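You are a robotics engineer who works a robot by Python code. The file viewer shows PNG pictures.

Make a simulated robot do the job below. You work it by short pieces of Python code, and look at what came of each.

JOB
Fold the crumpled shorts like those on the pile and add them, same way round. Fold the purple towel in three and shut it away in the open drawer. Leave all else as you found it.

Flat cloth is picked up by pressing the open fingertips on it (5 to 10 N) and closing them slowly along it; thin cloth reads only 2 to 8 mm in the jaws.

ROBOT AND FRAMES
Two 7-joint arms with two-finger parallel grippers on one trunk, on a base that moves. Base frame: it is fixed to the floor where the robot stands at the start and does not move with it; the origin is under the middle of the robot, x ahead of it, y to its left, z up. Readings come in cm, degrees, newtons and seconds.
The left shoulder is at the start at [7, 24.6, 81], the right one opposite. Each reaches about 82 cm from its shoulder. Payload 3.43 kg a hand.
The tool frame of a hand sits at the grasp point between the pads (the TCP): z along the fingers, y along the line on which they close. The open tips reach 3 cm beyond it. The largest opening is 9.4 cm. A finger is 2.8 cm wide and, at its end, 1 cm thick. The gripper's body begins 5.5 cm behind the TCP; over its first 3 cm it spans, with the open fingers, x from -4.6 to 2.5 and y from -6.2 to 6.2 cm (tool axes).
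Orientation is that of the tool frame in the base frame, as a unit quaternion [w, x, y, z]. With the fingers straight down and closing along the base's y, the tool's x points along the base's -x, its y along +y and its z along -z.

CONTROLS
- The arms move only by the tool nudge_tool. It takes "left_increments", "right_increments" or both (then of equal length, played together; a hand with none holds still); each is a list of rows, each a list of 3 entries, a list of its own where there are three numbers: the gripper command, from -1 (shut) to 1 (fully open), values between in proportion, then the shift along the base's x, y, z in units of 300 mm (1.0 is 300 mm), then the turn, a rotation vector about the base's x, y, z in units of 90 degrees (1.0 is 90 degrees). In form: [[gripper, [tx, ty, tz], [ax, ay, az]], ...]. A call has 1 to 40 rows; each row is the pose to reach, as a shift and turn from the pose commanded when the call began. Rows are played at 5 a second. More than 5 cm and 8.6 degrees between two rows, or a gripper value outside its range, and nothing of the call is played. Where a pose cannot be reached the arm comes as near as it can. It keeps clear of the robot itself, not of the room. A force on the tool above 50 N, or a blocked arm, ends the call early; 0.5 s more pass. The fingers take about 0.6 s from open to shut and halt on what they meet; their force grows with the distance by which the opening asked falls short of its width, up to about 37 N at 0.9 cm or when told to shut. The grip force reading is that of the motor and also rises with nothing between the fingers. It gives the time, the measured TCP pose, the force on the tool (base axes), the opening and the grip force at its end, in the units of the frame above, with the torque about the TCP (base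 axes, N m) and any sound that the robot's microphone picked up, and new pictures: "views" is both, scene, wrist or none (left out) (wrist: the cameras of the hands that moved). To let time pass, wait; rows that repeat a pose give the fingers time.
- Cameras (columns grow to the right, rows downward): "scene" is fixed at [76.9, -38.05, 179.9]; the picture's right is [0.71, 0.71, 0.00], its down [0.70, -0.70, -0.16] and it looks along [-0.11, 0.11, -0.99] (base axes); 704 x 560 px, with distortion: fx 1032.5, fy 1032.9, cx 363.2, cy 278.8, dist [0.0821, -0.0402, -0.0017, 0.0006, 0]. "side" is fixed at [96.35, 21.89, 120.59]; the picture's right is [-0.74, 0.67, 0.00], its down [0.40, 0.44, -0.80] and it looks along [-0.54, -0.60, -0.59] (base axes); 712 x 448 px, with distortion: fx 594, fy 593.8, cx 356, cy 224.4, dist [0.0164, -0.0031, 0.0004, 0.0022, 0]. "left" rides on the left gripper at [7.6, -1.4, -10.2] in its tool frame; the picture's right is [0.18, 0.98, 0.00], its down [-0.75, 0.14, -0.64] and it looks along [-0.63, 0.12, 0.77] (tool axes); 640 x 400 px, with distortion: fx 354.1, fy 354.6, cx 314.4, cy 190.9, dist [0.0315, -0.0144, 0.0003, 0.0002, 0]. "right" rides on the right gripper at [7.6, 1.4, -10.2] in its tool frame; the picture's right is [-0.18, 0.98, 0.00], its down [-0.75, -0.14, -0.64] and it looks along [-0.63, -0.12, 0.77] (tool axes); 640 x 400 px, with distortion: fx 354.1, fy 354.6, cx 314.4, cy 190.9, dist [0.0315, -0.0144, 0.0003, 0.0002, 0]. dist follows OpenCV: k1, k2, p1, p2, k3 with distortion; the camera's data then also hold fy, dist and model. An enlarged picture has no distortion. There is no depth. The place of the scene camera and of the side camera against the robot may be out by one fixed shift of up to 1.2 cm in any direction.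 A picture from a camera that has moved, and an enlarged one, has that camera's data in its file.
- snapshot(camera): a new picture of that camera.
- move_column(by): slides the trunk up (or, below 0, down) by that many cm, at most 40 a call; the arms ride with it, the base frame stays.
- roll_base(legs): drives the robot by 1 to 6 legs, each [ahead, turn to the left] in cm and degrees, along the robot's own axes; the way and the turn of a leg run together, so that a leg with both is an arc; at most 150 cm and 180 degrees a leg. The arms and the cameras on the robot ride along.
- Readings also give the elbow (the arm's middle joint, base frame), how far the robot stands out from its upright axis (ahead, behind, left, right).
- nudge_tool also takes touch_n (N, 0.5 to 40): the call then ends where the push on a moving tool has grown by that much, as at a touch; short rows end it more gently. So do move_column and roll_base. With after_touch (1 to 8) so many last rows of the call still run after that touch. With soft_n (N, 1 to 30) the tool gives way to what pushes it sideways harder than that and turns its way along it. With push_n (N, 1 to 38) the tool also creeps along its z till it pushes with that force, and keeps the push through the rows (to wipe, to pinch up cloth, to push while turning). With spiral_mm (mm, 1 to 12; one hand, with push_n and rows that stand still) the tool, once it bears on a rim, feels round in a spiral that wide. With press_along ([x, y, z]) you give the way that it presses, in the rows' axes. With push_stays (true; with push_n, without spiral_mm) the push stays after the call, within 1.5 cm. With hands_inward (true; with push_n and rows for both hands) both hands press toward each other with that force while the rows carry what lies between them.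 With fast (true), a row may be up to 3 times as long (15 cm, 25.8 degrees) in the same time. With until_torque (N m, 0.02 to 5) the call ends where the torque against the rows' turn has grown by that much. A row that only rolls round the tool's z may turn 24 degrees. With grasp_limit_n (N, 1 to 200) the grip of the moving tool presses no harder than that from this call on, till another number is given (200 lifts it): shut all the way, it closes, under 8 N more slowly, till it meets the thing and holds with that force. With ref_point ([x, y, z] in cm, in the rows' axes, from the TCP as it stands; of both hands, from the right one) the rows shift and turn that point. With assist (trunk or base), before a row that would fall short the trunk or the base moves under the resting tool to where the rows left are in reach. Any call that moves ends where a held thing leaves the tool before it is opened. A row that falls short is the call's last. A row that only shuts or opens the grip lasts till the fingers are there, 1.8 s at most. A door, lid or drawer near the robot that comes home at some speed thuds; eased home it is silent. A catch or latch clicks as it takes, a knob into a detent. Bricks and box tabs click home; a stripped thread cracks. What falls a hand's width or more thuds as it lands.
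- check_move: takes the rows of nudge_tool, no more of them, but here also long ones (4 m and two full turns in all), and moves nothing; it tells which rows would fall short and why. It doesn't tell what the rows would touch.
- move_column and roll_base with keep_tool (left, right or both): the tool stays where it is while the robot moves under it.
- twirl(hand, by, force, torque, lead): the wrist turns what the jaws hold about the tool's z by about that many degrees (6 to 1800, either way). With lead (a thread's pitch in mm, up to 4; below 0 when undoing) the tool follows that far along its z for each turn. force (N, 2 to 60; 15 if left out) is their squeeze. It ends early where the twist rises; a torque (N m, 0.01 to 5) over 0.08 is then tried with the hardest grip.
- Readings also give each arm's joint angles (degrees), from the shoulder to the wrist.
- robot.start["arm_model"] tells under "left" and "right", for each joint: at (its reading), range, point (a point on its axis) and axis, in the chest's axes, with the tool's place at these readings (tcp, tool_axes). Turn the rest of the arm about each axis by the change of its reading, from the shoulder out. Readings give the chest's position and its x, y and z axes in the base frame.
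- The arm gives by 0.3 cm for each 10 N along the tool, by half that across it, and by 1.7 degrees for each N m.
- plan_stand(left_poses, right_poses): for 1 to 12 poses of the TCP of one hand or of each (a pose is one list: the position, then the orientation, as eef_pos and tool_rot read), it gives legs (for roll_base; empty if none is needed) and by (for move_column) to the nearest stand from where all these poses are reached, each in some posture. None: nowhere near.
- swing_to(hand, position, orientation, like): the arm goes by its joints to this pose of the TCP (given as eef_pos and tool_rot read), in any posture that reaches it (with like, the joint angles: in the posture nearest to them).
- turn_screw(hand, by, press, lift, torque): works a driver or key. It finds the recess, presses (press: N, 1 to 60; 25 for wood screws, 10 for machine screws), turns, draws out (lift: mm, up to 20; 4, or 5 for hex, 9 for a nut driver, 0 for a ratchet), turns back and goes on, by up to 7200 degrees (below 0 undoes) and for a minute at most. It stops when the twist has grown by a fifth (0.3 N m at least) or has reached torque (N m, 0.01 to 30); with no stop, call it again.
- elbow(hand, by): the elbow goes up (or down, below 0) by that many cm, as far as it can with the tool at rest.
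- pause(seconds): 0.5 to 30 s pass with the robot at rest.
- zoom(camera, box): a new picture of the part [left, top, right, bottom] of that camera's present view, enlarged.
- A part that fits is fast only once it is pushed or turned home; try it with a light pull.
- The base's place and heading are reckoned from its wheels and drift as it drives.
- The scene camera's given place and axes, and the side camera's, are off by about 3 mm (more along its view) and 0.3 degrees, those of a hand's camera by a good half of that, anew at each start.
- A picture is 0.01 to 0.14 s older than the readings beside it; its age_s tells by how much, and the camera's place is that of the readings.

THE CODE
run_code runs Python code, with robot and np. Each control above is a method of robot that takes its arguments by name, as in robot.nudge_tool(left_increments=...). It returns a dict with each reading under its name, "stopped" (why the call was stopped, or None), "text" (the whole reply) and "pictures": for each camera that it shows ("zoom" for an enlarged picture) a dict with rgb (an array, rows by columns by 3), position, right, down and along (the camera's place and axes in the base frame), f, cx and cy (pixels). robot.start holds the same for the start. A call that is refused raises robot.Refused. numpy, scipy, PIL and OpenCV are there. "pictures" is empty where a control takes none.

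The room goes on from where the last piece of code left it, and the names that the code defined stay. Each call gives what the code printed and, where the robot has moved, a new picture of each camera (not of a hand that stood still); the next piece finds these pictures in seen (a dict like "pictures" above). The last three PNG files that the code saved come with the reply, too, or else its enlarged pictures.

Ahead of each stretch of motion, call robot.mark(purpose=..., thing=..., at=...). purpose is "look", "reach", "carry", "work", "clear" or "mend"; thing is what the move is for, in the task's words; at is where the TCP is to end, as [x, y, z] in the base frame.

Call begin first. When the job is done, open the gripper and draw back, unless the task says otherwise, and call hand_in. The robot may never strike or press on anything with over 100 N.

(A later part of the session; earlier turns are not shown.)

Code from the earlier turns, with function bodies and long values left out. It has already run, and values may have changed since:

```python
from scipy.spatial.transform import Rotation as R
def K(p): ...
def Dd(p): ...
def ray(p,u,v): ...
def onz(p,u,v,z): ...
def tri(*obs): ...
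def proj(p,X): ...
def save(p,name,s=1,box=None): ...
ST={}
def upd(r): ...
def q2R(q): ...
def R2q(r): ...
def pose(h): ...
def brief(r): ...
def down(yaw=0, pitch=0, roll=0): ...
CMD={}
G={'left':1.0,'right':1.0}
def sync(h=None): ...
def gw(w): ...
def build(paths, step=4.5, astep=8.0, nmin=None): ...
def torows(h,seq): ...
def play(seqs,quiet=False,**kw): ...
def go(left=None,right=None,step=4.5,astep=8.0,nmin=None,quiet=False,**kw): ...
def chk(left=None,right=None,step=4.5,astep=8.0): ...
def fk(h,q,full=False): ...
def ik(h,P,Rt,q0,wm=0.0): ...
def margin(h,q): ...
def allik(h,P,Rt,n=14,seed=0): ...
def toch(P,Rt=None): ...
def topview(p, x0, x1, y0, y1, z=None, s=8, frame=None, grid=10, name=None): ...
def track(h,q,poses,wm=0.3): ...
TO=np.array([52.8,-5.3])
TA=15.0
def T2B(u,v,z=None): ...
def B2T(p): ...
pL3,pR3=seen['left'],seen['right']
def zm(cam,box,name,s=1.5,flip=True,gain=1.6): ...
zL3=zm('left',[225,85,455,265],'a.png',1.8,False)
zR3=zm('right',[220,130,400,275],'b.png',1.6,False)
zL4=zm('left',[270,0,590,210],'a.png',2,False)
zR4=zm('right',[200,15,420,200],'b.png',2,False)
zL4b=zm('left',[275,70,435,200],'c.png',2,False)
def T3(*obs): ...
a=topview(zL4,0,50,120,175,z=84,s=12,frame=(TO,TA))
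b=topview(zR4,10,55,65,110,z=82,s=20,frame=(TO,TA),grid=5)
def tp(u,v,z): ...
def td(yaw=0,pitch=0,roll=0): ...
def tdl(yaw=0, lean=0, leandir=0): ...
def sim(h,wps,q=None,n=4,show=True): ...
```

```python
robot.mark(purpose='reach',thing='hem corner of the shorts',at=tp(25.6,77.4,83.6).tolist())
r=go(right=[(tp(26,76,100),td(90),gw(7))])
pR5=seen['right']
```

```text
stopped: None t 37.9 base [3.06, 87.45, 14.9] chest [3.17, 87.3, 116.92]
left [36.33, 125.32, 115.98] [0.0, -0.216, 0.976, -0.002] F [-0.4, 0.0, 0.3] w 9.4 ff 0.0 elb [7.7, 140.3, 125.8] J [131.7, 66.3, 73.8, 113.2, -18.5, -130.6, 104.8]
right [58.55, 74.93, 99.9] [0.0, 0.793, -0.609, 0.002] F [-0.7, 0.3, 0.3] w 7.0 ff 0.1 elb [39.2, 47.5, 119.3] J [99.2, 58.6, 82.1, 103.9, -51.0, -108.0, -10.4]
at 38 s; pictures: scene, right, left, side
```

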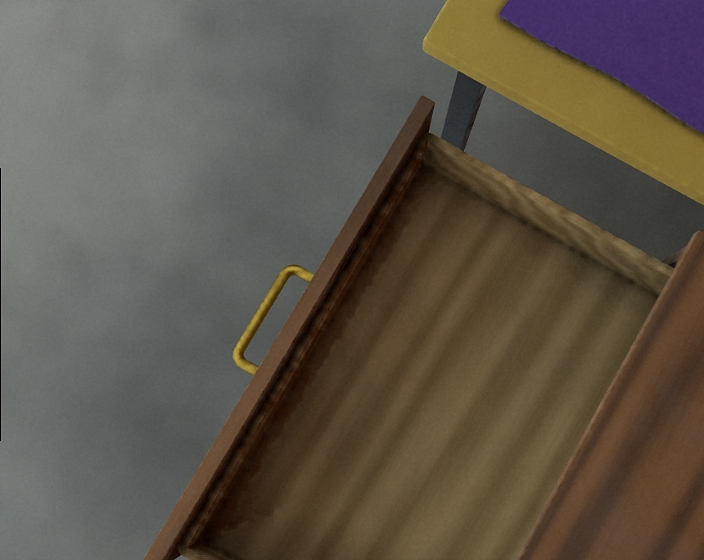

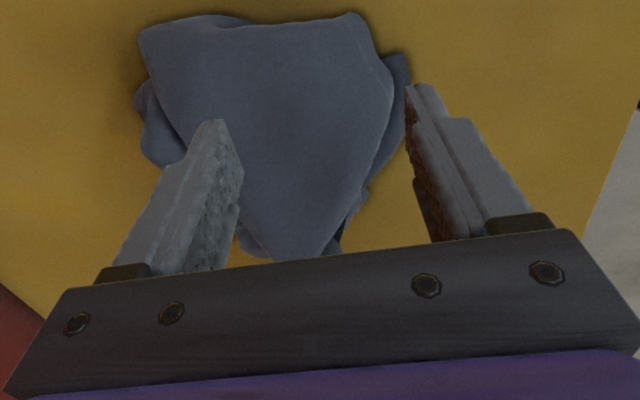

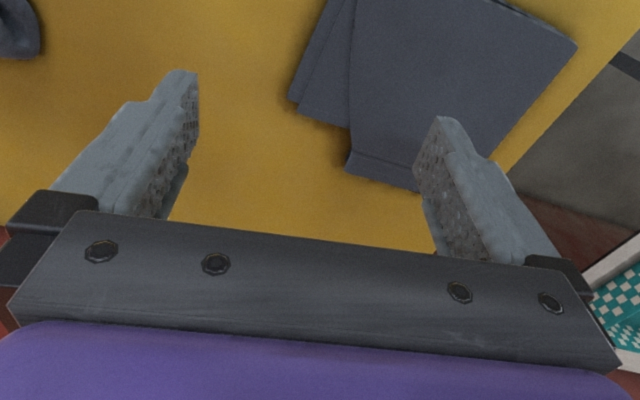

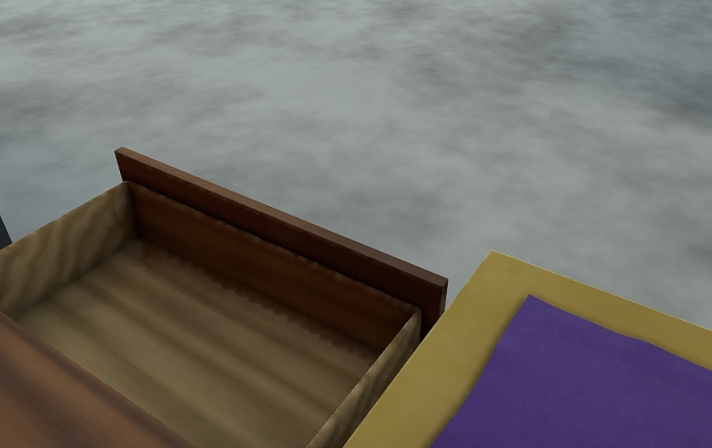

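```python
zR5=zm('right',[115,0,435,200],'a.png',2,False,2.0)
print(T3((pR5,353,13),(zR4,245/2,211/2)),T3((pR5,405,53),(zR4,322/2,101/2)))
for z in(82,84,86):
    print(z,[B2T(onz(pR5,*uv,z)).round(1) for uv in[(353,13),(280,25),(210,14),(140,35)]])
```

```text
(array([  5.93,  91.07, 130.31]), [0.0, 0.0]) (array([  5.93,  91.07, 130.31]), [0.0, 0.0])
82 [array([17.9, 94.7, 82. ]), array([18.4, 85.4, 82. ]), array([16.3, 77. , 82. ]), array([18. , 67.3, 82. ])]
84 [array([17.4, 94.6, 84. ]), array([17.9, 85.7, 84. ]), array([15.9, 77.5, 84. ]), array([17.5, 68.3, 84. ])]
86 [array([16.9, 94.4, 86. ]), array([17.4, 85.9, 86. ]), array([15.5, 78.1, 86. ]), array([17. , 69.2, 86. ])]
at 38 s; pictures: a.png
```

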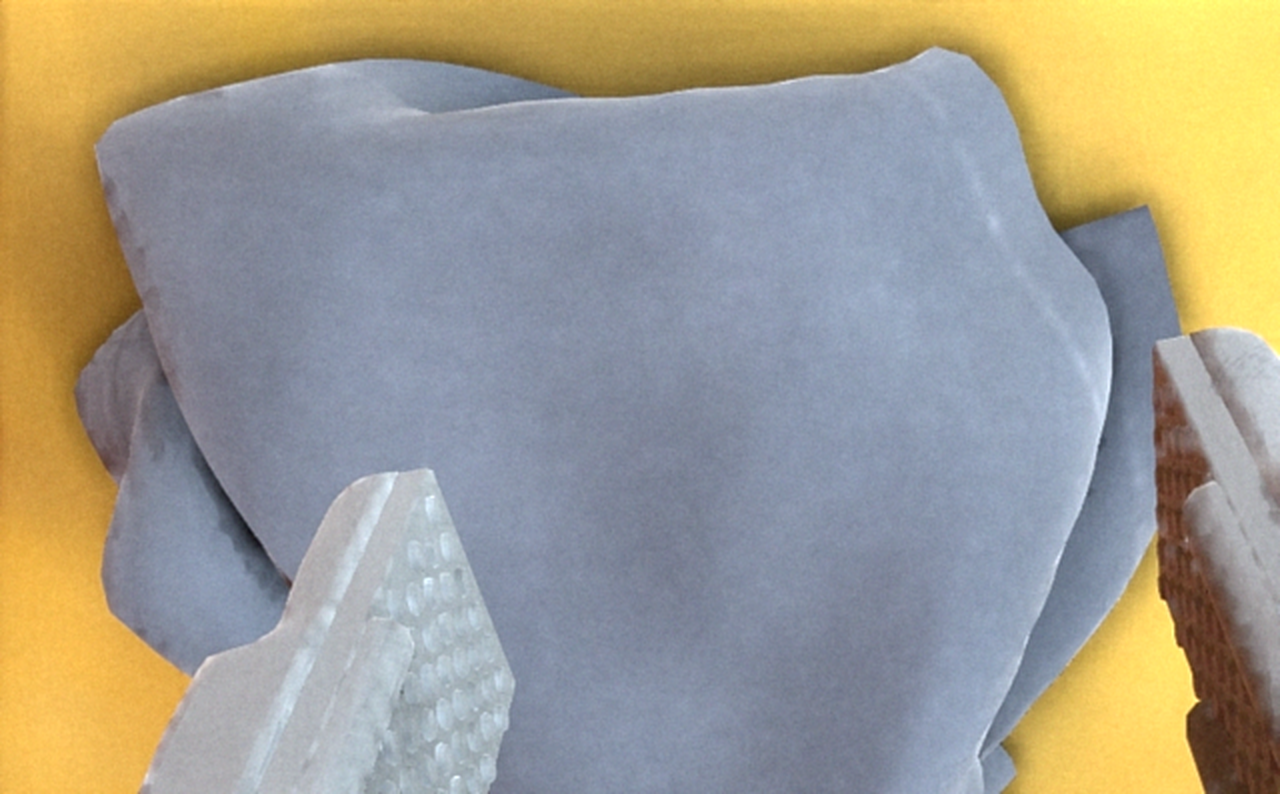

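```python
pR5=seen['right']
print(T3((zR5,935/2,47/2),(zR4,245/2,211/2)),T3((zR5,1146/2,206/2),(zR4,322/2,101/2)))
print('far right corner',T3((zR5,98/2,148/2),(zR4,300/2,643/2)))
print('far bump',T3((zR5,76/2,390/2),(zR4,470/2,744/2)))
for z in(82,84,86):
    print(z,[B2T(onz(pR5,*uv,z)).round(1) for uv in[(353,13),(280,25),(210,14),(140,35)]])
```

```text
(array([23.37, 75.76, 80.08]), [0.18, 0.18]) (array([19.74, 79.29, 81.17]), [0.01, 0.01])
far right corner (array([39.06, 74.06, 82.54]), [0.14, 0.14])
far bump (array([43.88, 79.33, 81.61]), [1.09, 1.09])
82 [array([23.4, 75.5, 82. ]), array([28.8, 75.3, 82. ]), array([33.6, 73.7, 82. ]), array([39.3, 74.1, 82. ])]
84 [array([23.5, 75. , 84. ]), array([28.5, 74.8, 84. ]), array([33. , 73.3, 84. ]), array([38.3, 73.7, 84. ])]
86 [array([23.6, 74.5, 86. ]), array([28.2, 74.3, 86. ]), array([32.4, 72.9, 86. ]), array([37.3, 73.3, 86. ])]
at 38 s; pictures: none, as the robot has not moved
```

```python
r=go(right=[(tp(26.3,77.5,88),td(90),gw(5))],quiet=True)
r=go(right=[(tp(26.3,77.5,82.5),None,None)],step=0.5,touch_n=4)
print(B2T(ST['right_eef_pos']))
```

```text
stopped: stopped in row 9 (right hand): the force on the tool changed by as much as was asked; the commanded pose now lies on the row's line, as far along as the tool got t 41.5 base [3.06, 87.45, 14.9] chest [3.19, 87.29, 116.92]
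left [36.36, 125.3, 115.96] [0.0, -0.216, 0.976, -0.002] F [0.0, 0.1, -0.1] w 9.4 ff 0.0 elb [7.7, 140.3, 125.7] J [131.3, 66.4, 74.2, 113.2, -18.5, -130.8, 105.0]
right [58.47, 76.53, 84.54] [0.0, 0.793, -0.609, 0.002] F [-0.3, 0.0, 2.1] w 5.04 ff 0.0 elb [40.8, 49.8, 113.6] J [82.1, 52.9, 78.5, 98.1, -72.4, -87.0, -17.6]
[26.66 77.57 84.54]
at 42 s; pictures: scene, right, side
```

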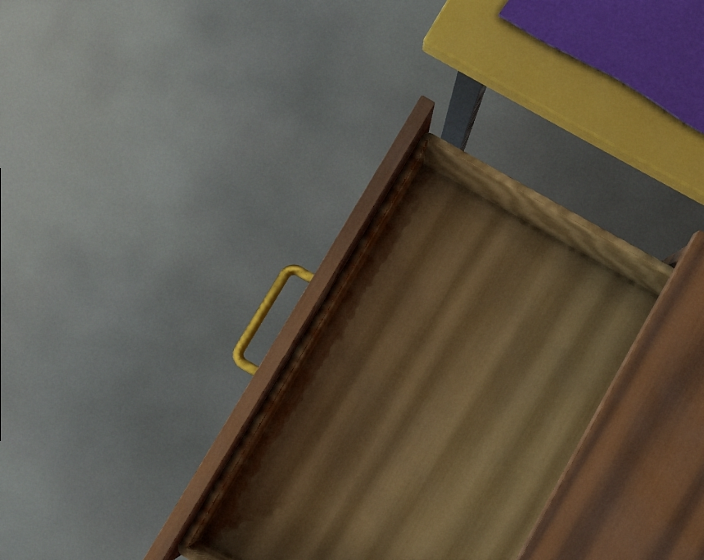

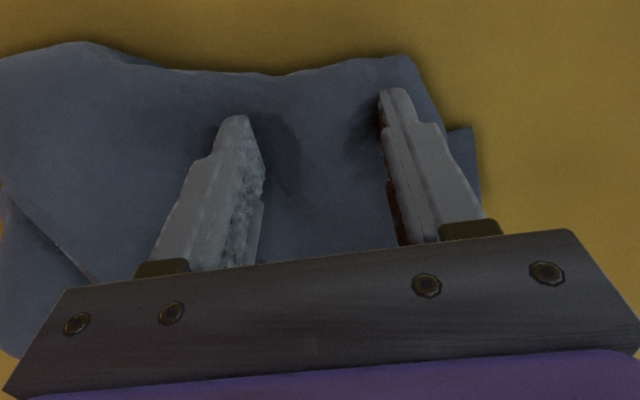

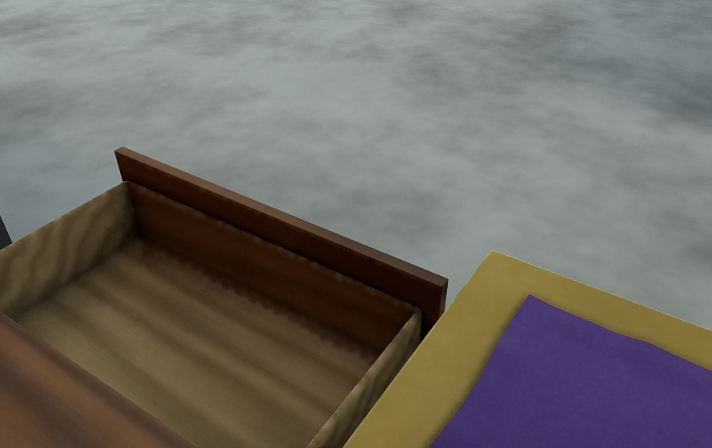

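```python
def pinch(hs,push=6,n=10,pre=2):
    seqs={}
    for h in hs:
        p,r_=CMD[h];g0=G[h]
        seqs[h]=[(p,r_,g0)]*pre+[(p,r_,g0+(-1-g0)*(i+1)/n) for i in range(n)]+[(p,r_,-1)]*2
    r=play(seqs,push_n=push)
    for h in hs: print(h,B2T(ST[h+'_eef_pos']))
    return r
robot.mark(purpose='work',thing='hem corner of the shorts',at=ST['right_eef_pos'])
r=pinch(['right'])
```

```text
stopped: None t 50.8 base [3.06, 87.45, 14.9] chest [3.14, 87.31, 116.93]
left [36.3, 125.32, 115.98] [0.0, -0.216, 0.976, -0.002] F [0.2, -0.1, -0.4] w 9.4 ff 0.1 elb [7.7, 140.3, 125.7] J [131.3, 66.4, 74.2, 113.2, -18.5, -130.8, 105.0]
right [58.53, 76.46, 84.32] [0.001, 0.793, -0.609, 0.003] F [1.2, 0.0, 5.8] w 0.86 ff 16.9 elb [40.8, 49.9, 113.7] J [82.3, 52.7, 77.9, 97.7, -72.4, -86.5, -18.0]
right [26.7  77.49 84.32]
at 51 s; pictures: scene, right, side
```

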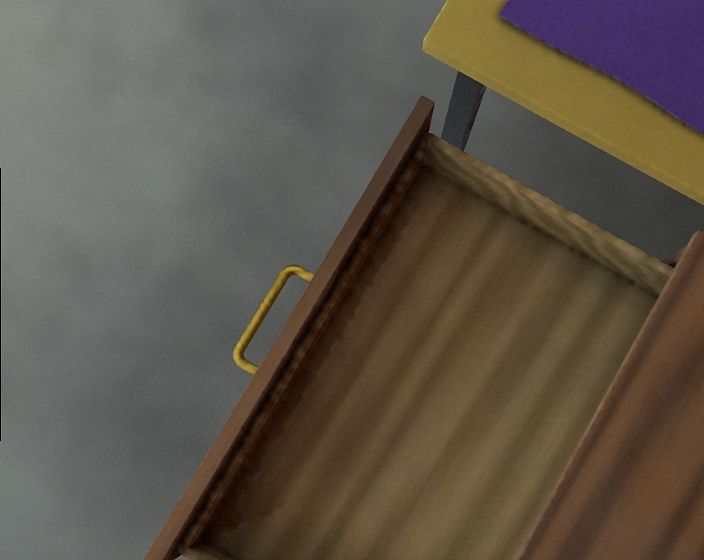

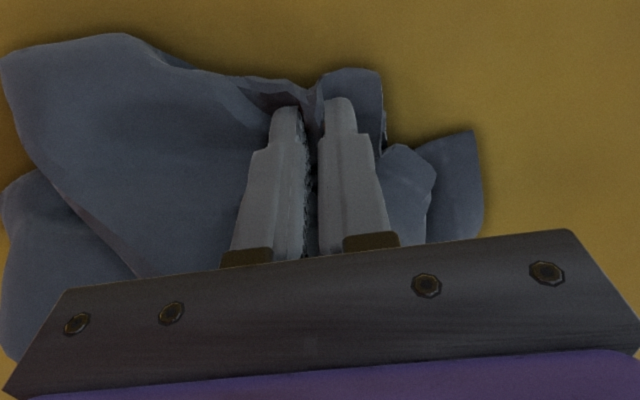

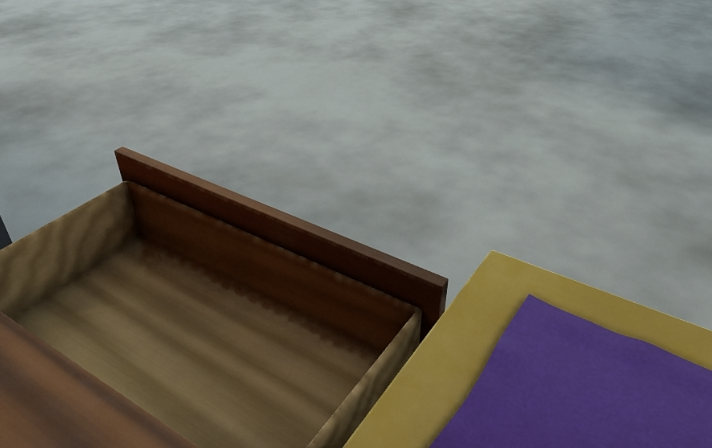

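```python
Lw=[(tp(18,122,112),td(-30),1),(tp(20,112,108),td(-70),1)]
Rw=[(tp(27,76,92),td(90),-1),(tp(29,70,102),td(90),-1)]
sim('left',Lw);sim('right',Rw)
robot.mark(purpose='work',thing='spreading the shorts',at=tp(29,70,102).tolist())
r=go(left=Lw,right=Rw,step=3)
```

```text
left [ 18. 122. 112.] [ 127.   55.   73.  116.  -27. -115.   67.] err 0.00 margin 28
left [ 20. 112. 108.] [ 121.   36.   73.  109.  -34. -102.   29.] err 0.00 margin 29
right [27. 76. 92.] [107.  53.  59. 101. -58. -85. -21.] err 0.00 margin 43
right [ 29.  70. 102.] [ 118.   58.   60.   95.  -45. -101.  -27.] err 0.00 margin 44
stopped: None t 53.5 base [3.06, 87.45, 14.9] chest [3.19, 87.3, 117.03]
left [43.41, 108.2, 107.84] [0.0, 0.46, 0.888, 0.001] F [-0.4, 0.2, -0.5] w 9.4 ff 0.1 elb [22.6, 134.2, 122.5] J [102.7, 38.1, 92.3, 108.7, -37.1, -118.8, 41.7]
right [62.63, 69.85, 101.71] [0.002, 0.793, -0.609, -0.002] F [-0.5, 0.3, -0.6] w 0.8 ff 14.9 elb [38.5, 46.6, 119.3] J [98.9, 60.9, 84.5, 94.9, -48.5, -112.6, -19.2]
at 54 s; pictures: scene, right, left, side
```

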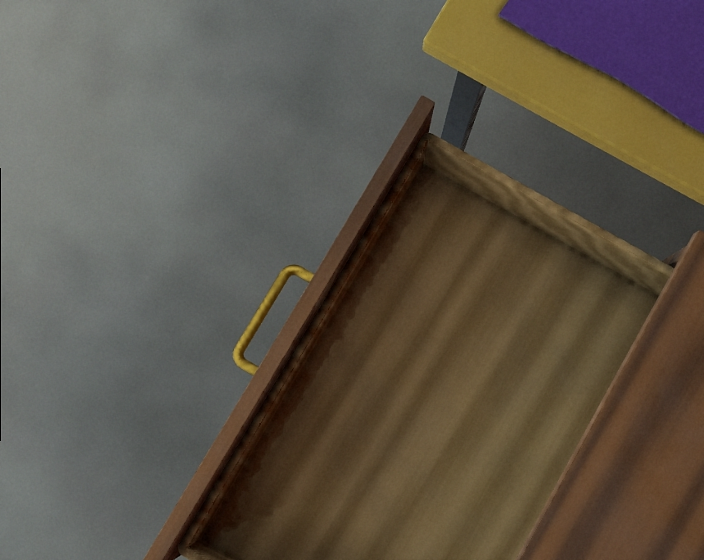

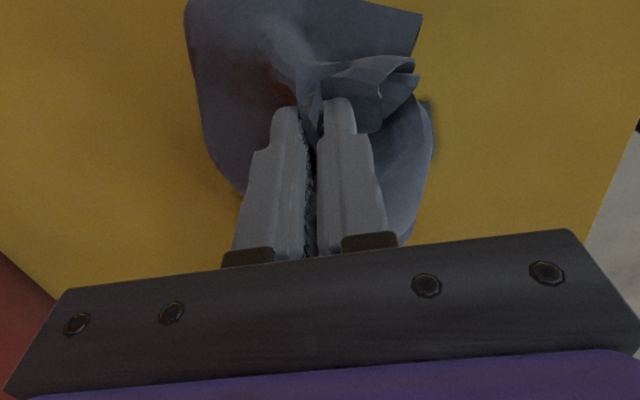

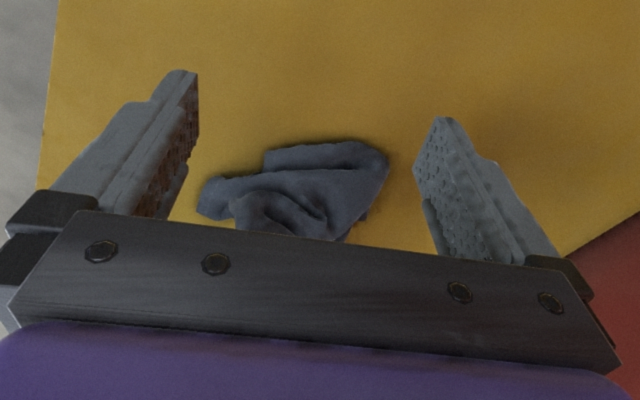

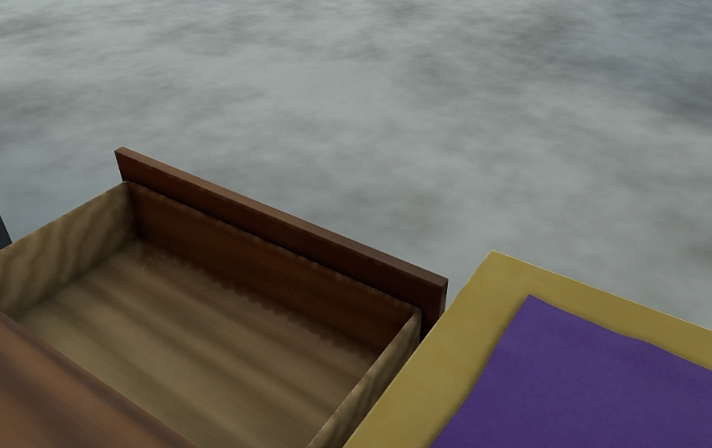

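```python
pL6,pR6=seen['left'],seen['right']
zL6=zm('left',[185,120,405,250],'a.png',2,False,2.0);zR6=zm('right',[160,0,460,200],'b.png',2,False,2.2)
```

```text
at 54 s; pictures: a.png, b.png
```

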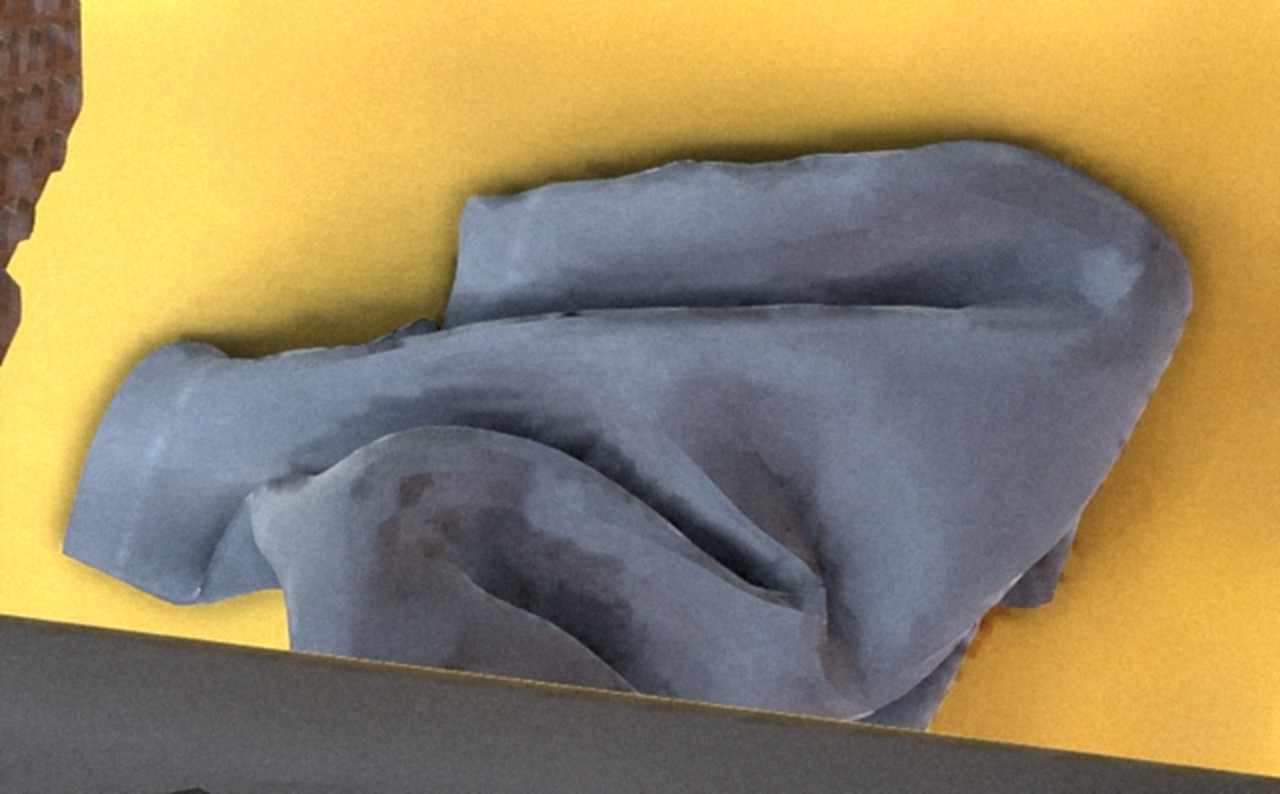

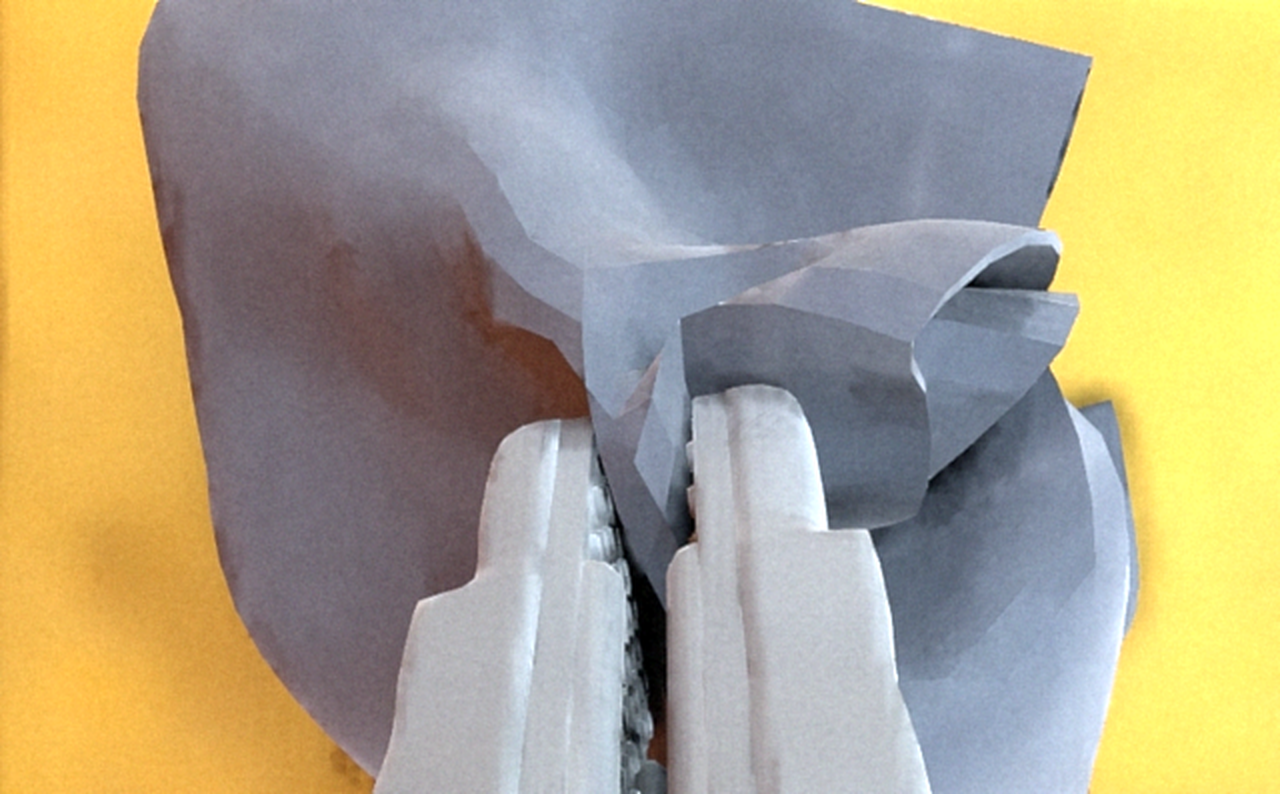

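```python
print(T3((zL6,468/2,197/2),(zR4,805/2,178/2)))
robot.mark(purpose='reach',thing='other hem corner of the shorts',at=tp(26.7,95.6,84).tolist())
r=go(left=[(tp(24.5,98.5,94),td(-48),gw(6))])
pL7=robot.snapshot(camera='left')['pictures']['left']
im=topview(pL7,15,50,75,110,z=81,s=24,frame=(TO,TA),grid=5);save(np.clip(im*1.9,0,255),'a.png')
```

```text
(array([23.76, 94.1 , 80.28]), [0.06, 0.06])
stopped: None t 55.4 base [3.06, 87.45, 14.9] chest [3.18, 87.31, 116.74]
left [51.25, 96.32, 93.88] [-0.003, 0.285, 0.959, 0.0] F [-0.1, 0.1, 0.2] w 6.0 ff 0.1 elb [30.9, 122.7, 116.1] J [89.3, 10.5, 84.7, 82.9, -58.1, -102.1, 56.0]
right [62.6, 69.86, 101.69] [0.003, 0.794, -0.608, -0.001] F [0.3, -0.1, -1.0] w 0.8 ff 14.6 elb [38.5, 46.6, 119.4] J [100.2, 60.8, 83.3, 94.8, -47.9, -112.5, -19.3]
at 56 s; pictures: scene, left, side, a.png
```

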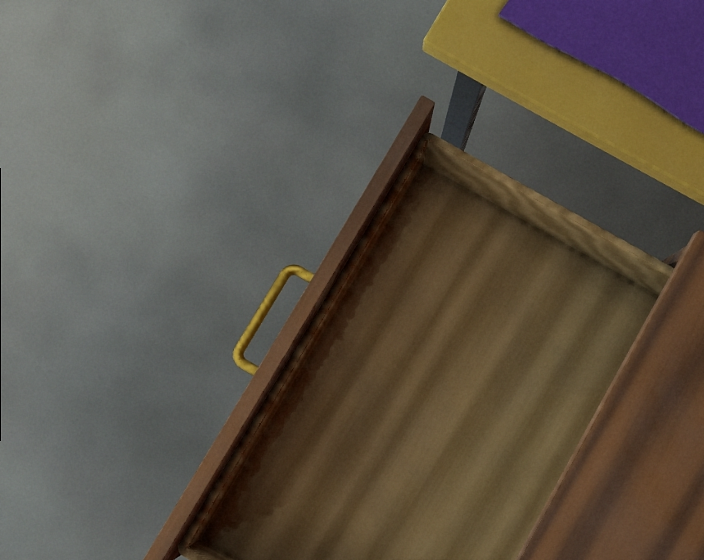

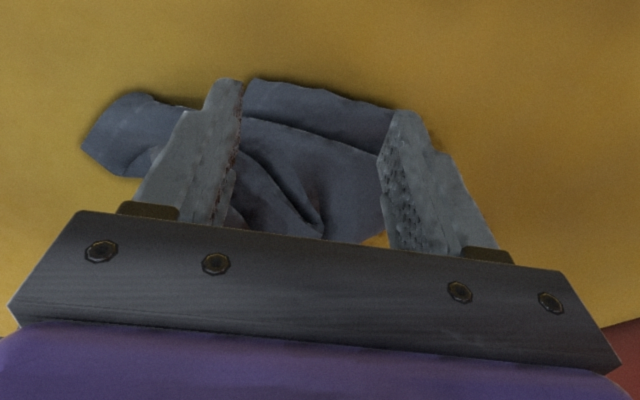

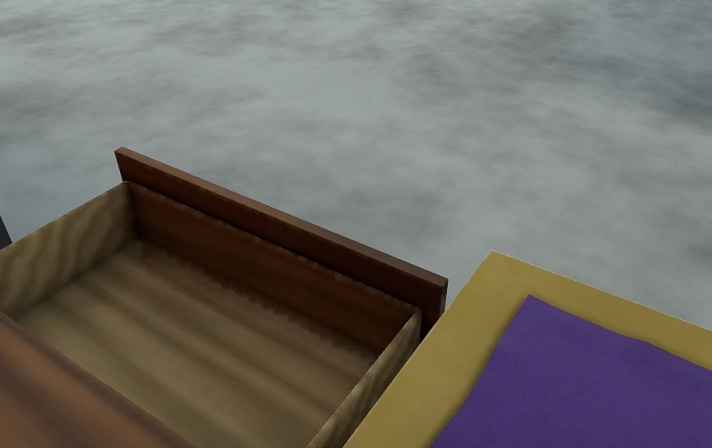

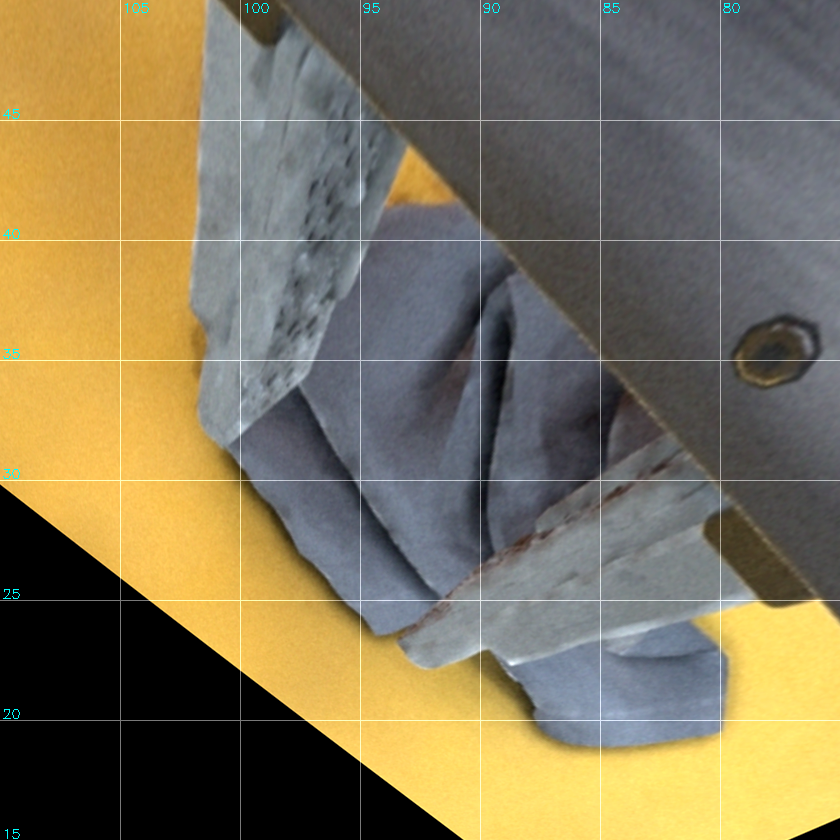

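```python
r=go(left=[(tp(26.8,95.7,86),td(-50),gw(5))],quiet=True)
r=go(left=[(tp(26.8,95.7,82.3),None,None)],step=0.5,touch_n=4,quiet=True)
print(r['stopped'],B2T(ST['left_eef_pos']),ST['left_ft_force'])
robot.mark(purpose='work',thing='other hem corner of the shorts',at=ST['left_eef_pos'])
r=pinch(['left'],n=7,pre=1)
```

```text
stopped in row 8 (left hand): the force on the tool changed by as much as was asked; the commanded pose now lies on the row's line, as far along as the tool got [27.23 95.66 83.44] [-0.4, -0.6, 1.9]
stopped: None t 62.2 base [3.06, 87.45, 14.9] chest [3.15, 87.25, 116.9]
left [54.19, 94.13, 83.4] [0.002, 0.301, 0.954, 0.001] F [1.2, -1.3, 5.1] w 0.6 ff 22.6 elb [31.5, 117.6, 110.6] J [78.5, 0.3, 80.2, 64.9, -69.8, -90.9, 43.2]
right [62.57, 69.81, 101.71] [0.002, 0.794, -0.608, -0.002] F [-0.6, 0.4, -0.8] w 0.8 ff 14.8 elb [38.5, 46.6, 119.5] J [100.0, 60.8, 83.3, 94.9, -48.2, -112.2, -19.4]
left [27.08 95.68 83.4 ]
at 62 s; pictures: scene, left, side
```

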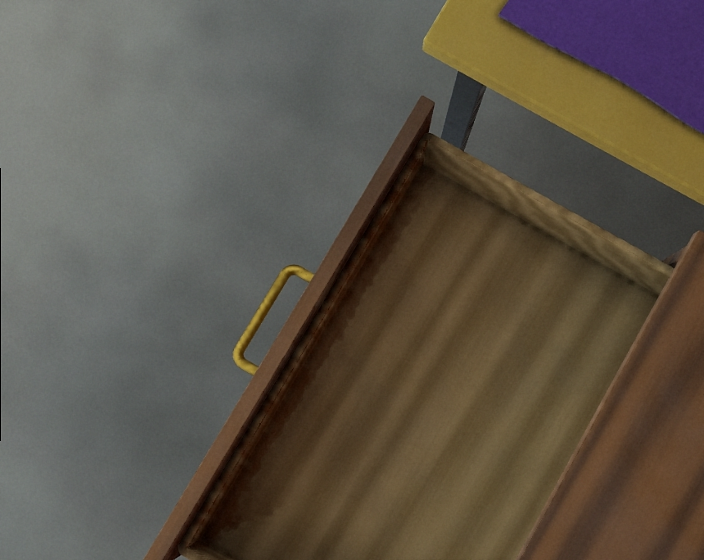

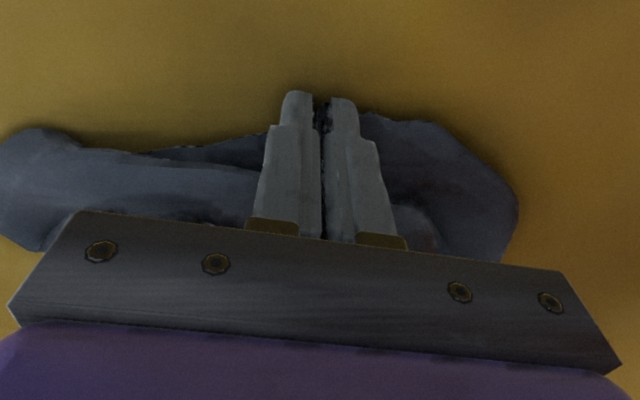

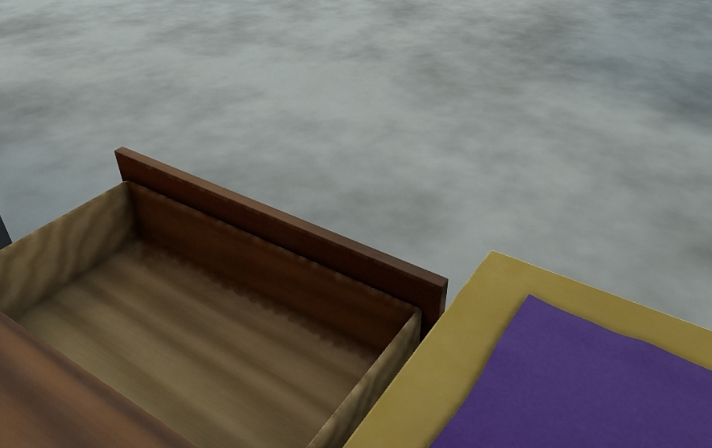

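```python
Lw=[(tp(26,98,95),td(-55),-1),(tp(24,108,112),td(-80),-1),(tp(23,110,124),td(-90),-1)]
Rw=[(tp(28,69,103),td(90),-1),(tp(24,68,113),td(90),-1),(tp(23,68,124),td(90),-1)]
sim('left',Lw);sim('right',Rw);chk(Lw,Rw)
robot.mark(purpose='work',thing='spreading the shorts',at=tp(23,110,124).tolist())
r=go(left=Lw,right=Rw,step=3)
```

```text
left [26. 98. 95.] [100.   7.  73.  79. -50. -91.  41.] err 0.00 margin 25
left [ 24. 108. 112.] [ 124.   25.   72.   93.  -27. -105.   15.] err 0.00 margin 35
left [ 23. 110. 124.] [ 136.   24.   73.   83.   -7. -122.    8.] err 0.00 margin 34
right [ 28.  69. 103.] [ 119.   61.   62.   97.  -44. -104.  -25.] err 0.00 margin 47
right [ 24.  68. 113.] [ 131.   65.   65.  100.  -29. -124.  -14.] err 0.00 margin 39
right [ 23.  68. 124.] [ 145.   57.   60.   89.   -8. -140.   -7.] err 0.00 margin 24
every row is in reach
stopped: None t 66.3 base [3.06, 87.45, 14.9] chest [3.22, 87.27, 116.9]
left [46.62, 106.93, 123.74] [-0.002, 0.609, 0.793, 0.0] F [-0.3, -0.5, -1.2] w 0.4 ff 36.8 elb [23.7, 128.4, 130.9] J [120.4, 25.3, 93.2, 83.4, -9.9, -139.4, 26.6]
right [57.33, 66.34, 123.68] [0.003, 0.794, -0.608, 0.0] F [-0.2, 0.4, -1.5] w 0.8 ff 15.0 elb [34.8, 45.99, 128.5] J [135.1, 59.3, 74.0, 89.9, -5.4, -149.6, 3.7]
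at 67 s; pictures: scene, right, left, side
```

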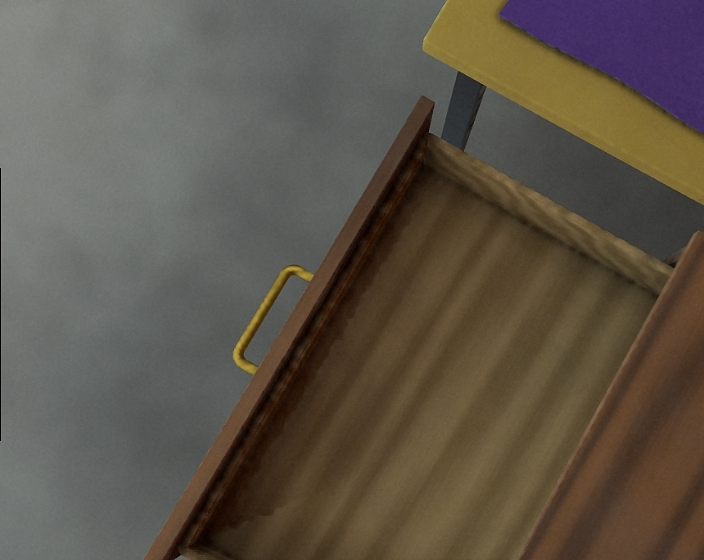

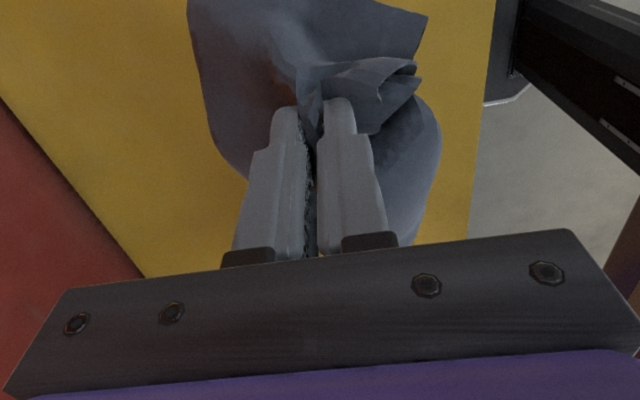

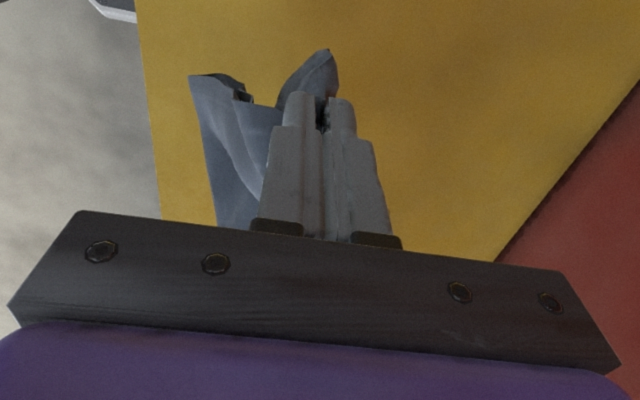

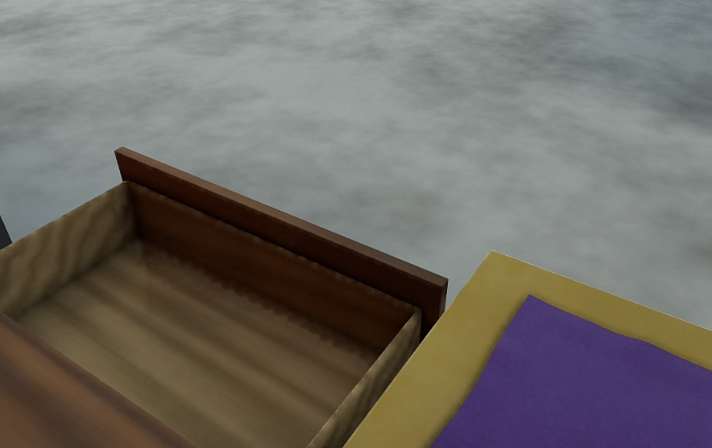

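```python
pL8,pR8=seen['left'],seen['right']
z=zm('left',[170,30,430,200],'a.png',2,False,1.8)
print([B2T(onz(pL8,*uv,81)) for uv in[(330,50),(190,76),(218,225)]])
```

```text
[array([ 26.92, 101.01,  81.  ]), array([ 6.75, 93.25, 81.  ]), array([11.32, 61.46, 81.  ])]
at 68 s; pictures: a.png
```

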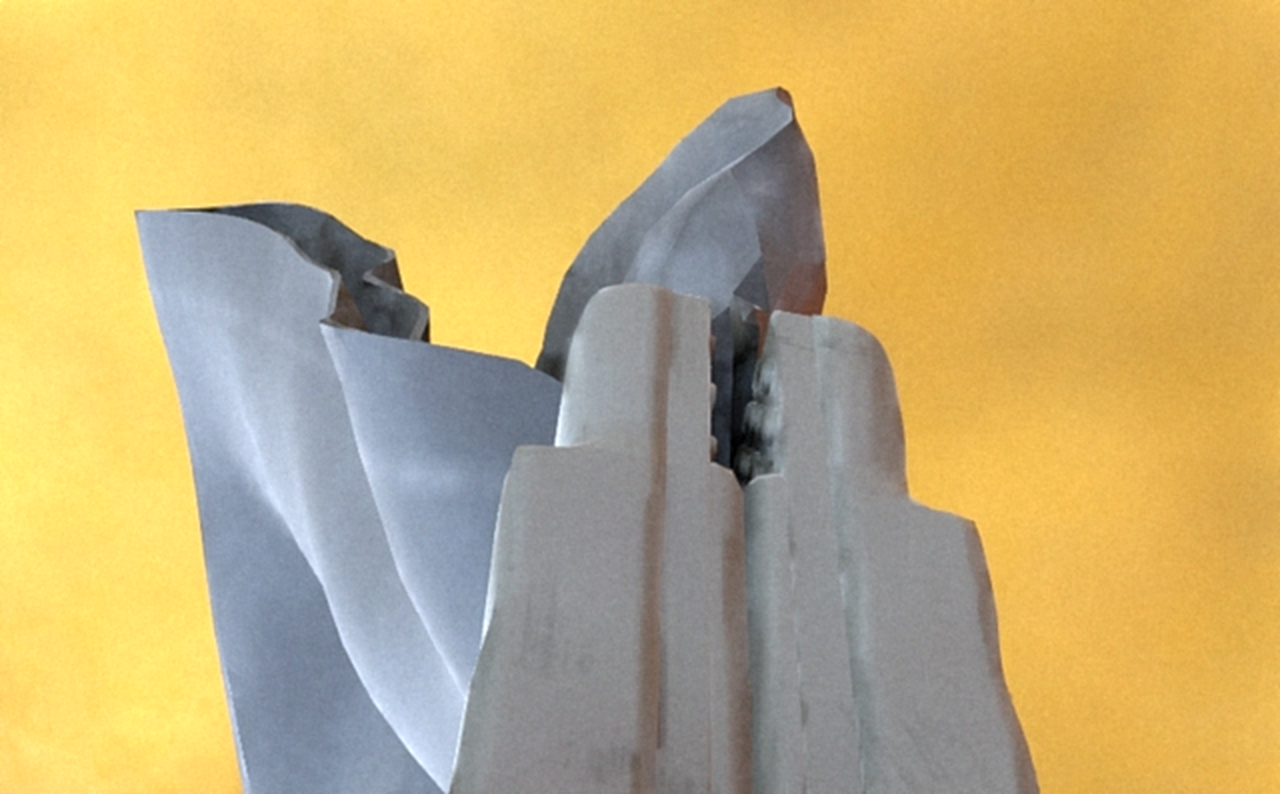

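```python
def simat(h,wps,chest=None,q=None,n=4,show=True):
    # chest=(u,v,z,heading in table frame) for another stand
    old=(ST['chest position'],ST['chest axes'])
    if chest is not None:
        ST['chest position']=tp(*chest[:3]);a=np.radians(TA+chest[3]);ST['chest axes']=[[np.cos(a),np.sin(a),0],[-np.sin(a),np.cos(a),0],[0,0,1]]
    q=np.array([102,33,50,85,-56,-69,64.]) if q is None else q
    try:
        P,Rt=toch(wps[0][0],wps[0][1]);p0,r0=fk(h,q);dv=(Rt*r0.inv()).as_rotvec()
        q=track(h,q,[(p0+(P-p0)*t,R.from_rotvec(dv*t)*r0) for t in np.linspace(0,1,6)[1:]])[-1][0]
        sv=CMD[h];CMD[h]=(np.array(wps[0][0],float),wps[0][1])
        q=sim(h,wps,q,n,show);CMD[h]=sv
    finally: ST['chest position'],ST['chest axes']=old
    return q
v0=88
for yw in(90,45,0):
  print('yaw',yw)
  for h,s in(('left',1),('right',-1)):
    simat(h,[(tp(23,v0+s*21,132),tdl(-s*90)),(tp(15,v0+s*27,134),tdl(-s*yw,10)),(tp(3,v0+s*27,133),tdl(-s*yw,10)),(tp(22,v0+s*27,107),tdl(-s*yw,10)),(tp(45,v0+s*27,85),tdl(-s*yw,25))],chest=(-24,102.3,125,0),q=np.array(ST[h+'_joint angles']))
```

```text
yaw 90
left [ 23. 109. 132.] [ 136.   22.   73.   82.   -7. -121.    8.] err 0.00 margin 34
left [ 15. 115. 134.] [ 140.   42.   84.  108.  -12. -125.   21.] err 0.00 margin 30
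left [  3. 115. 133.] [ 142.   49.   96.  126.    1. -128.   40.] err 0.00 margin 18
left [ 22. 115. 107.] [111.  43.  69. 117. -63. -89.   8.] err 0.00 margin 14
left [ 45. 115.  85.] [ 79.  10.  60.  46. -84. -48. -29.] err 0.00 margin 33
right [ 23.  67. 132.] [ 146.   57.   59.   89.   -8. -140.   -8.] err 0.00 margin 24
right [ 15.  61. 134.] [ 153.   79.   69.  104.   -0. -161.   10.] err 0.01 margin 3
right [  3.  61. 133.] [  84.  107.  147.  124.   15. -164.   12.] err 5.24 margin 0
right [ 22.  61. 107.] [105.  87.  76. 113. -64. -98. -34.] err 0.01 margin 12
right [45. 61. 85.] [ 75.  35.  67.  38. -62. -42. -78.] err 0.00 margin 36
yaw 45
left [ 23. 109. 132.] [ 136.   22.   73.   82.   -7. -121.    8.] err 0.00 margin 34
left [ 15. 115. 134.] [ 141.   42.   83.  108.  -12. -124.   65.] err 0.00 margin 29
left [  3. 115. 133.] [ 142.   49.   96.  126.    1. -127.   84.] err 0.00 margin 18
left [ 22. 115. 107.] [111.  43.  69. 117. -63. -89.  53.] err 0.00 margin 14
left [ 45. 115.  85.] [ 79.  10.  60.  46. -84. -48.  16.] err 0.00 margin 33
right [ 23.  67. 132.] [ 146.   57.   59.   89.   -8. -140.   -8.] err 0.00 margin 24
right [ 15.  61. 134.] [ 154.   79.   68.  104.   -0. -161.   54.] err 0.01 margin 3
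right [  3.  61. 133.] [  84.  107.  147.  124.   15. -164.   57.] err 5.23 margin 0
right [ 22.  61. 107.] [105.  87.  76. 113. -64. -98.  11.] err 0.01 margin 12
right [45. 61. 85.] [ 75.  35.  67.  38. -61. -42. -33.] err 0.00 margin 36
yaw 0
left [ 23. 109. 132.] [ 136.   22.   73.   82.   -7. -121.    8.] err 0.00 margin 34
left [ 15. 115. 134.] [ 143.   42.   80.  108.  -12. -122.  108.] err 0.00 margin 27
left [  3. 115. 133.] [ 146.   49.   92.  126.    0. -125.  126.] err 0.00 margin 18
left [ 22. 115. 107.] [114.  43.  66. 117. -62. -86.  97.] err 0.00 margin 14
left [ 45. 115.  85.] [ 80.  10.  59.  46. -83. -48.  61.] err 0.00 margin 33
right [ 23.  67. 132.] [ 146.   57.   59.   89.   -8. -140.   -8.] err 0.00 margin 24
right [ 15.  61. 134.] [ 154.   79.   67.  104.   -1. -160.   99.] err 0.01 margin 4
right [  3.  61. 133.] [  84.  107.  147.  124.   15. -164.  102.] err 5.23 margin 0
right [ 22.  61. 107.] [105.  87.  76. 113. -64. -98.  56.] err 0.01 margin 13
right [45. 61. 85.] [ 75.  35.  67.  38. -61. -42.  12.] err 0.00 margin 36
at 68 s; pictures: none, as the robot has not moved
```

```python
v0=96
for ln,ld in((20,0),(30,30),(30,-30),(35,-60),(20,-90)):
  print('lean',ln,ld)
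  for h,s in(('left',1),('right',-1)):
    simat(h,[(tp(15,v0+s*27,132),tdl(-s*60,ln,s*ld)),(tp(6,v0+s*27,130),tdl(-s*60,ln,s*ld)),(tp(15,v0+s*27,116),tdl(-s*60,ln,s*ld))],chest=(-24,102.3,125.5,0),q=np.array(ST[h+'_joint angles']))
```

```text
lean 20 0
left [ 15. 123. 132.] [ 136.   61.   88.  122.  -25. -125.   47.] err 0.00 margin 22
left [  6. 123. 130.] [ 138.   70.   96.  138.  -12. -130.   60.] err 0.01 margin 6
left [ 15. 123. 116.] [ 119.   70.   79.  140.  -57. -104.   42.] err 0.01 margin 2
right [ 15.  69. 132.] [ 133.   80.   90.  120.  -22. -138.   35.] err 0.00 margin 24
right [  6.  69. 130.] [ 127.   94.  106.  136.   -4. -149.   48.] err 0.01 margin 8
right [ 15.  69. 116.] [ 113.   95.   85.  138.  -57. -108.   17.] err 0.01 margin 4
lean 30 30
left [ 15. 123. 132.] [ 143.   54.   81.  125.  -27. -133.   55.] err 0.00 margin 19
left [  6. 123. 130.] [ 146.   60.   89.  140.  -11. -139.   70.] err 0.01 margin 4
left [ 15. 123. 116.] [ 126.   59.   71.  142.  -59. -115.   57.] err 0.01 margin 0
right [ 15.  69. 132.] [ 139.   77.   85.  127.  -28. -145.   42.] err 0.00 margin 17
right [  6.  69. 130.] [ 142.   90.   92.  143.   -2. -164.   64.] err 0.13 margin 0
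right [ 15.  69. 116.] [ 114.   91.   82.  144.  -67. -118.   30.] err 0.97 margin 0
lean 30 -30
left [ 15. 123. 132.] [ 130.   72.   94.  128.  -34. -108.   35.] err 0.00 margin 16
left [  6. 123. 130.] [ 133.   83.  102.  143.  -23. -112.   45.] err 0.01 margin 1
left [ 15. 123. 116.] [111.  84.  85. 144. -66. -86.  27.] err 1.23 margin 0
right [ 15.  69. 132.] [ 127.   89.   97.  122.  -28. -119.   20.] err 0.00 margin 22
right [  6.  69. 130.] [ 126.  105.  107.  136.  -15. -126.   25.] err 0.01 margin 8
right [ 15.  69. 116.] [112. 106.  84. 138. -57. -90.  -0.] err 0.01 margin 4
lean 35 -60
left [ 15. 123. 132.] [127.  77.  93. 124. -26. -98.  25.] err 0.00 margin 20
left [  6. 123. 130.] [ 129.   91.  100.  140.  -18. -102.   32.] err 0.01 margin 4
left [ 15. 123. 116.] [113.  90.  80. 139. -53. -75.  10.] err 0.01 margin 2
right [ 15.  69. 132.] [ 125.   90.   95.  114.  -16. -116.   14.] err 0.00 margin 30
right [  6.  69. 130.] [ 123.  107.  104.  130.   -6. -122.   20.] err 0.00 margin 14
right [ 15.  69. 116.] [111. 105.  83. 128. -39. -89. -10.] err 0.00 margin 13
lean 20 -90
left [ 15. 123. 132.] [ 130.   65.   86.  111.   -7. -120.   37.] err 0.00 margin 33
left [  6. 123. 130.] [ 130.   77.   94.  130.   -2. -121.   46.] err 0.00 margin 14
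left [ 15. 123. 116.] [115.  75.  79. 127. -35. -97.  22.] err 0.00 margin 13
right [ 15.  69. 132.] [ 133.   78.   83.  105.    3. -142.   35.] err 0.00 margin 22
right [  6.  69. 130.] [ 125.   93.   99.  122.   14. -150.   48.] err 0.01 margin 14
right [ 15.  69. 116.] [ 113.   91.   82.  120.  -29. -113.    9.] err 0.00 margin 20
at 68 s; pictures: none, as the robot has not moved
```

```python
v0=96
robot.mark(purpose='work',thing='spreading the shorts',at=tp(15,v0+26,132).tolist())
r=upd(robot.move_column(by=8));sync();brief(r)
Lw=[(tp(15,v0+26,132.5),tdl(-80,20,-90),-1)];Rw=[(tp(15,v0-26,132.5),tdl(80,20,90),-1)]
chk(Lw,Rw)
r=go(left=Lw,right=Rw,step=2.5,astep=4)
```

```text
stopped: None t 69.6 base [3.06, 87.45, 14.9] chest [3.26, 87.28, 124.84]
left [46.65, 106.92, 131.7] [-0.002, 0.609, 0.793, 0.0] F [0.0, -0.1, -1.8] w 0.4 ff 36.9 elb [23.7, 128.4, 138.9] J [120.5, 25.3, 93.1, 83.4, -9.9, -139.4, 26.6]
right [57.38, 66.38, 131.58] [0.003, 0.794, -0.608, -0.001] F [-0.3, 0.5, -1.5] w 0.8 ff 14.7 elb [34.6, 46.0, 136.7] J [136.1, 59.1, 72.6, 89.9, -5.8, -148.5, 2.6]
every row is in reach
stopped: None t 72.8 base [3.06, 87.45, 14.9] chest [3.19, 87.28, 124.86]
left [35.58, 116.51, 132.6] [0.127, 0.529, 0.831, -0.117] F [0.0, -1.1, -1.5] w 0.4 ff 36.7 elb [10.8, 139.8, 133.1] J [118.3, 61.7, 102.1, 109.7, -5.7, -127.4, 25.9]
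right [49.03, 66.17, 132.72] [-0.092, 0.727, -0.665, -0.145] F [0.2, 1.7, -1.2] w 0.8 ff 14.4 elb [29.8, 40.7, 132.6] J [144.9, 75.2, 72.0, 104.0, 4.2, -139.2, 13.7]
at 73 s; pictures: scene, right, left, side
```

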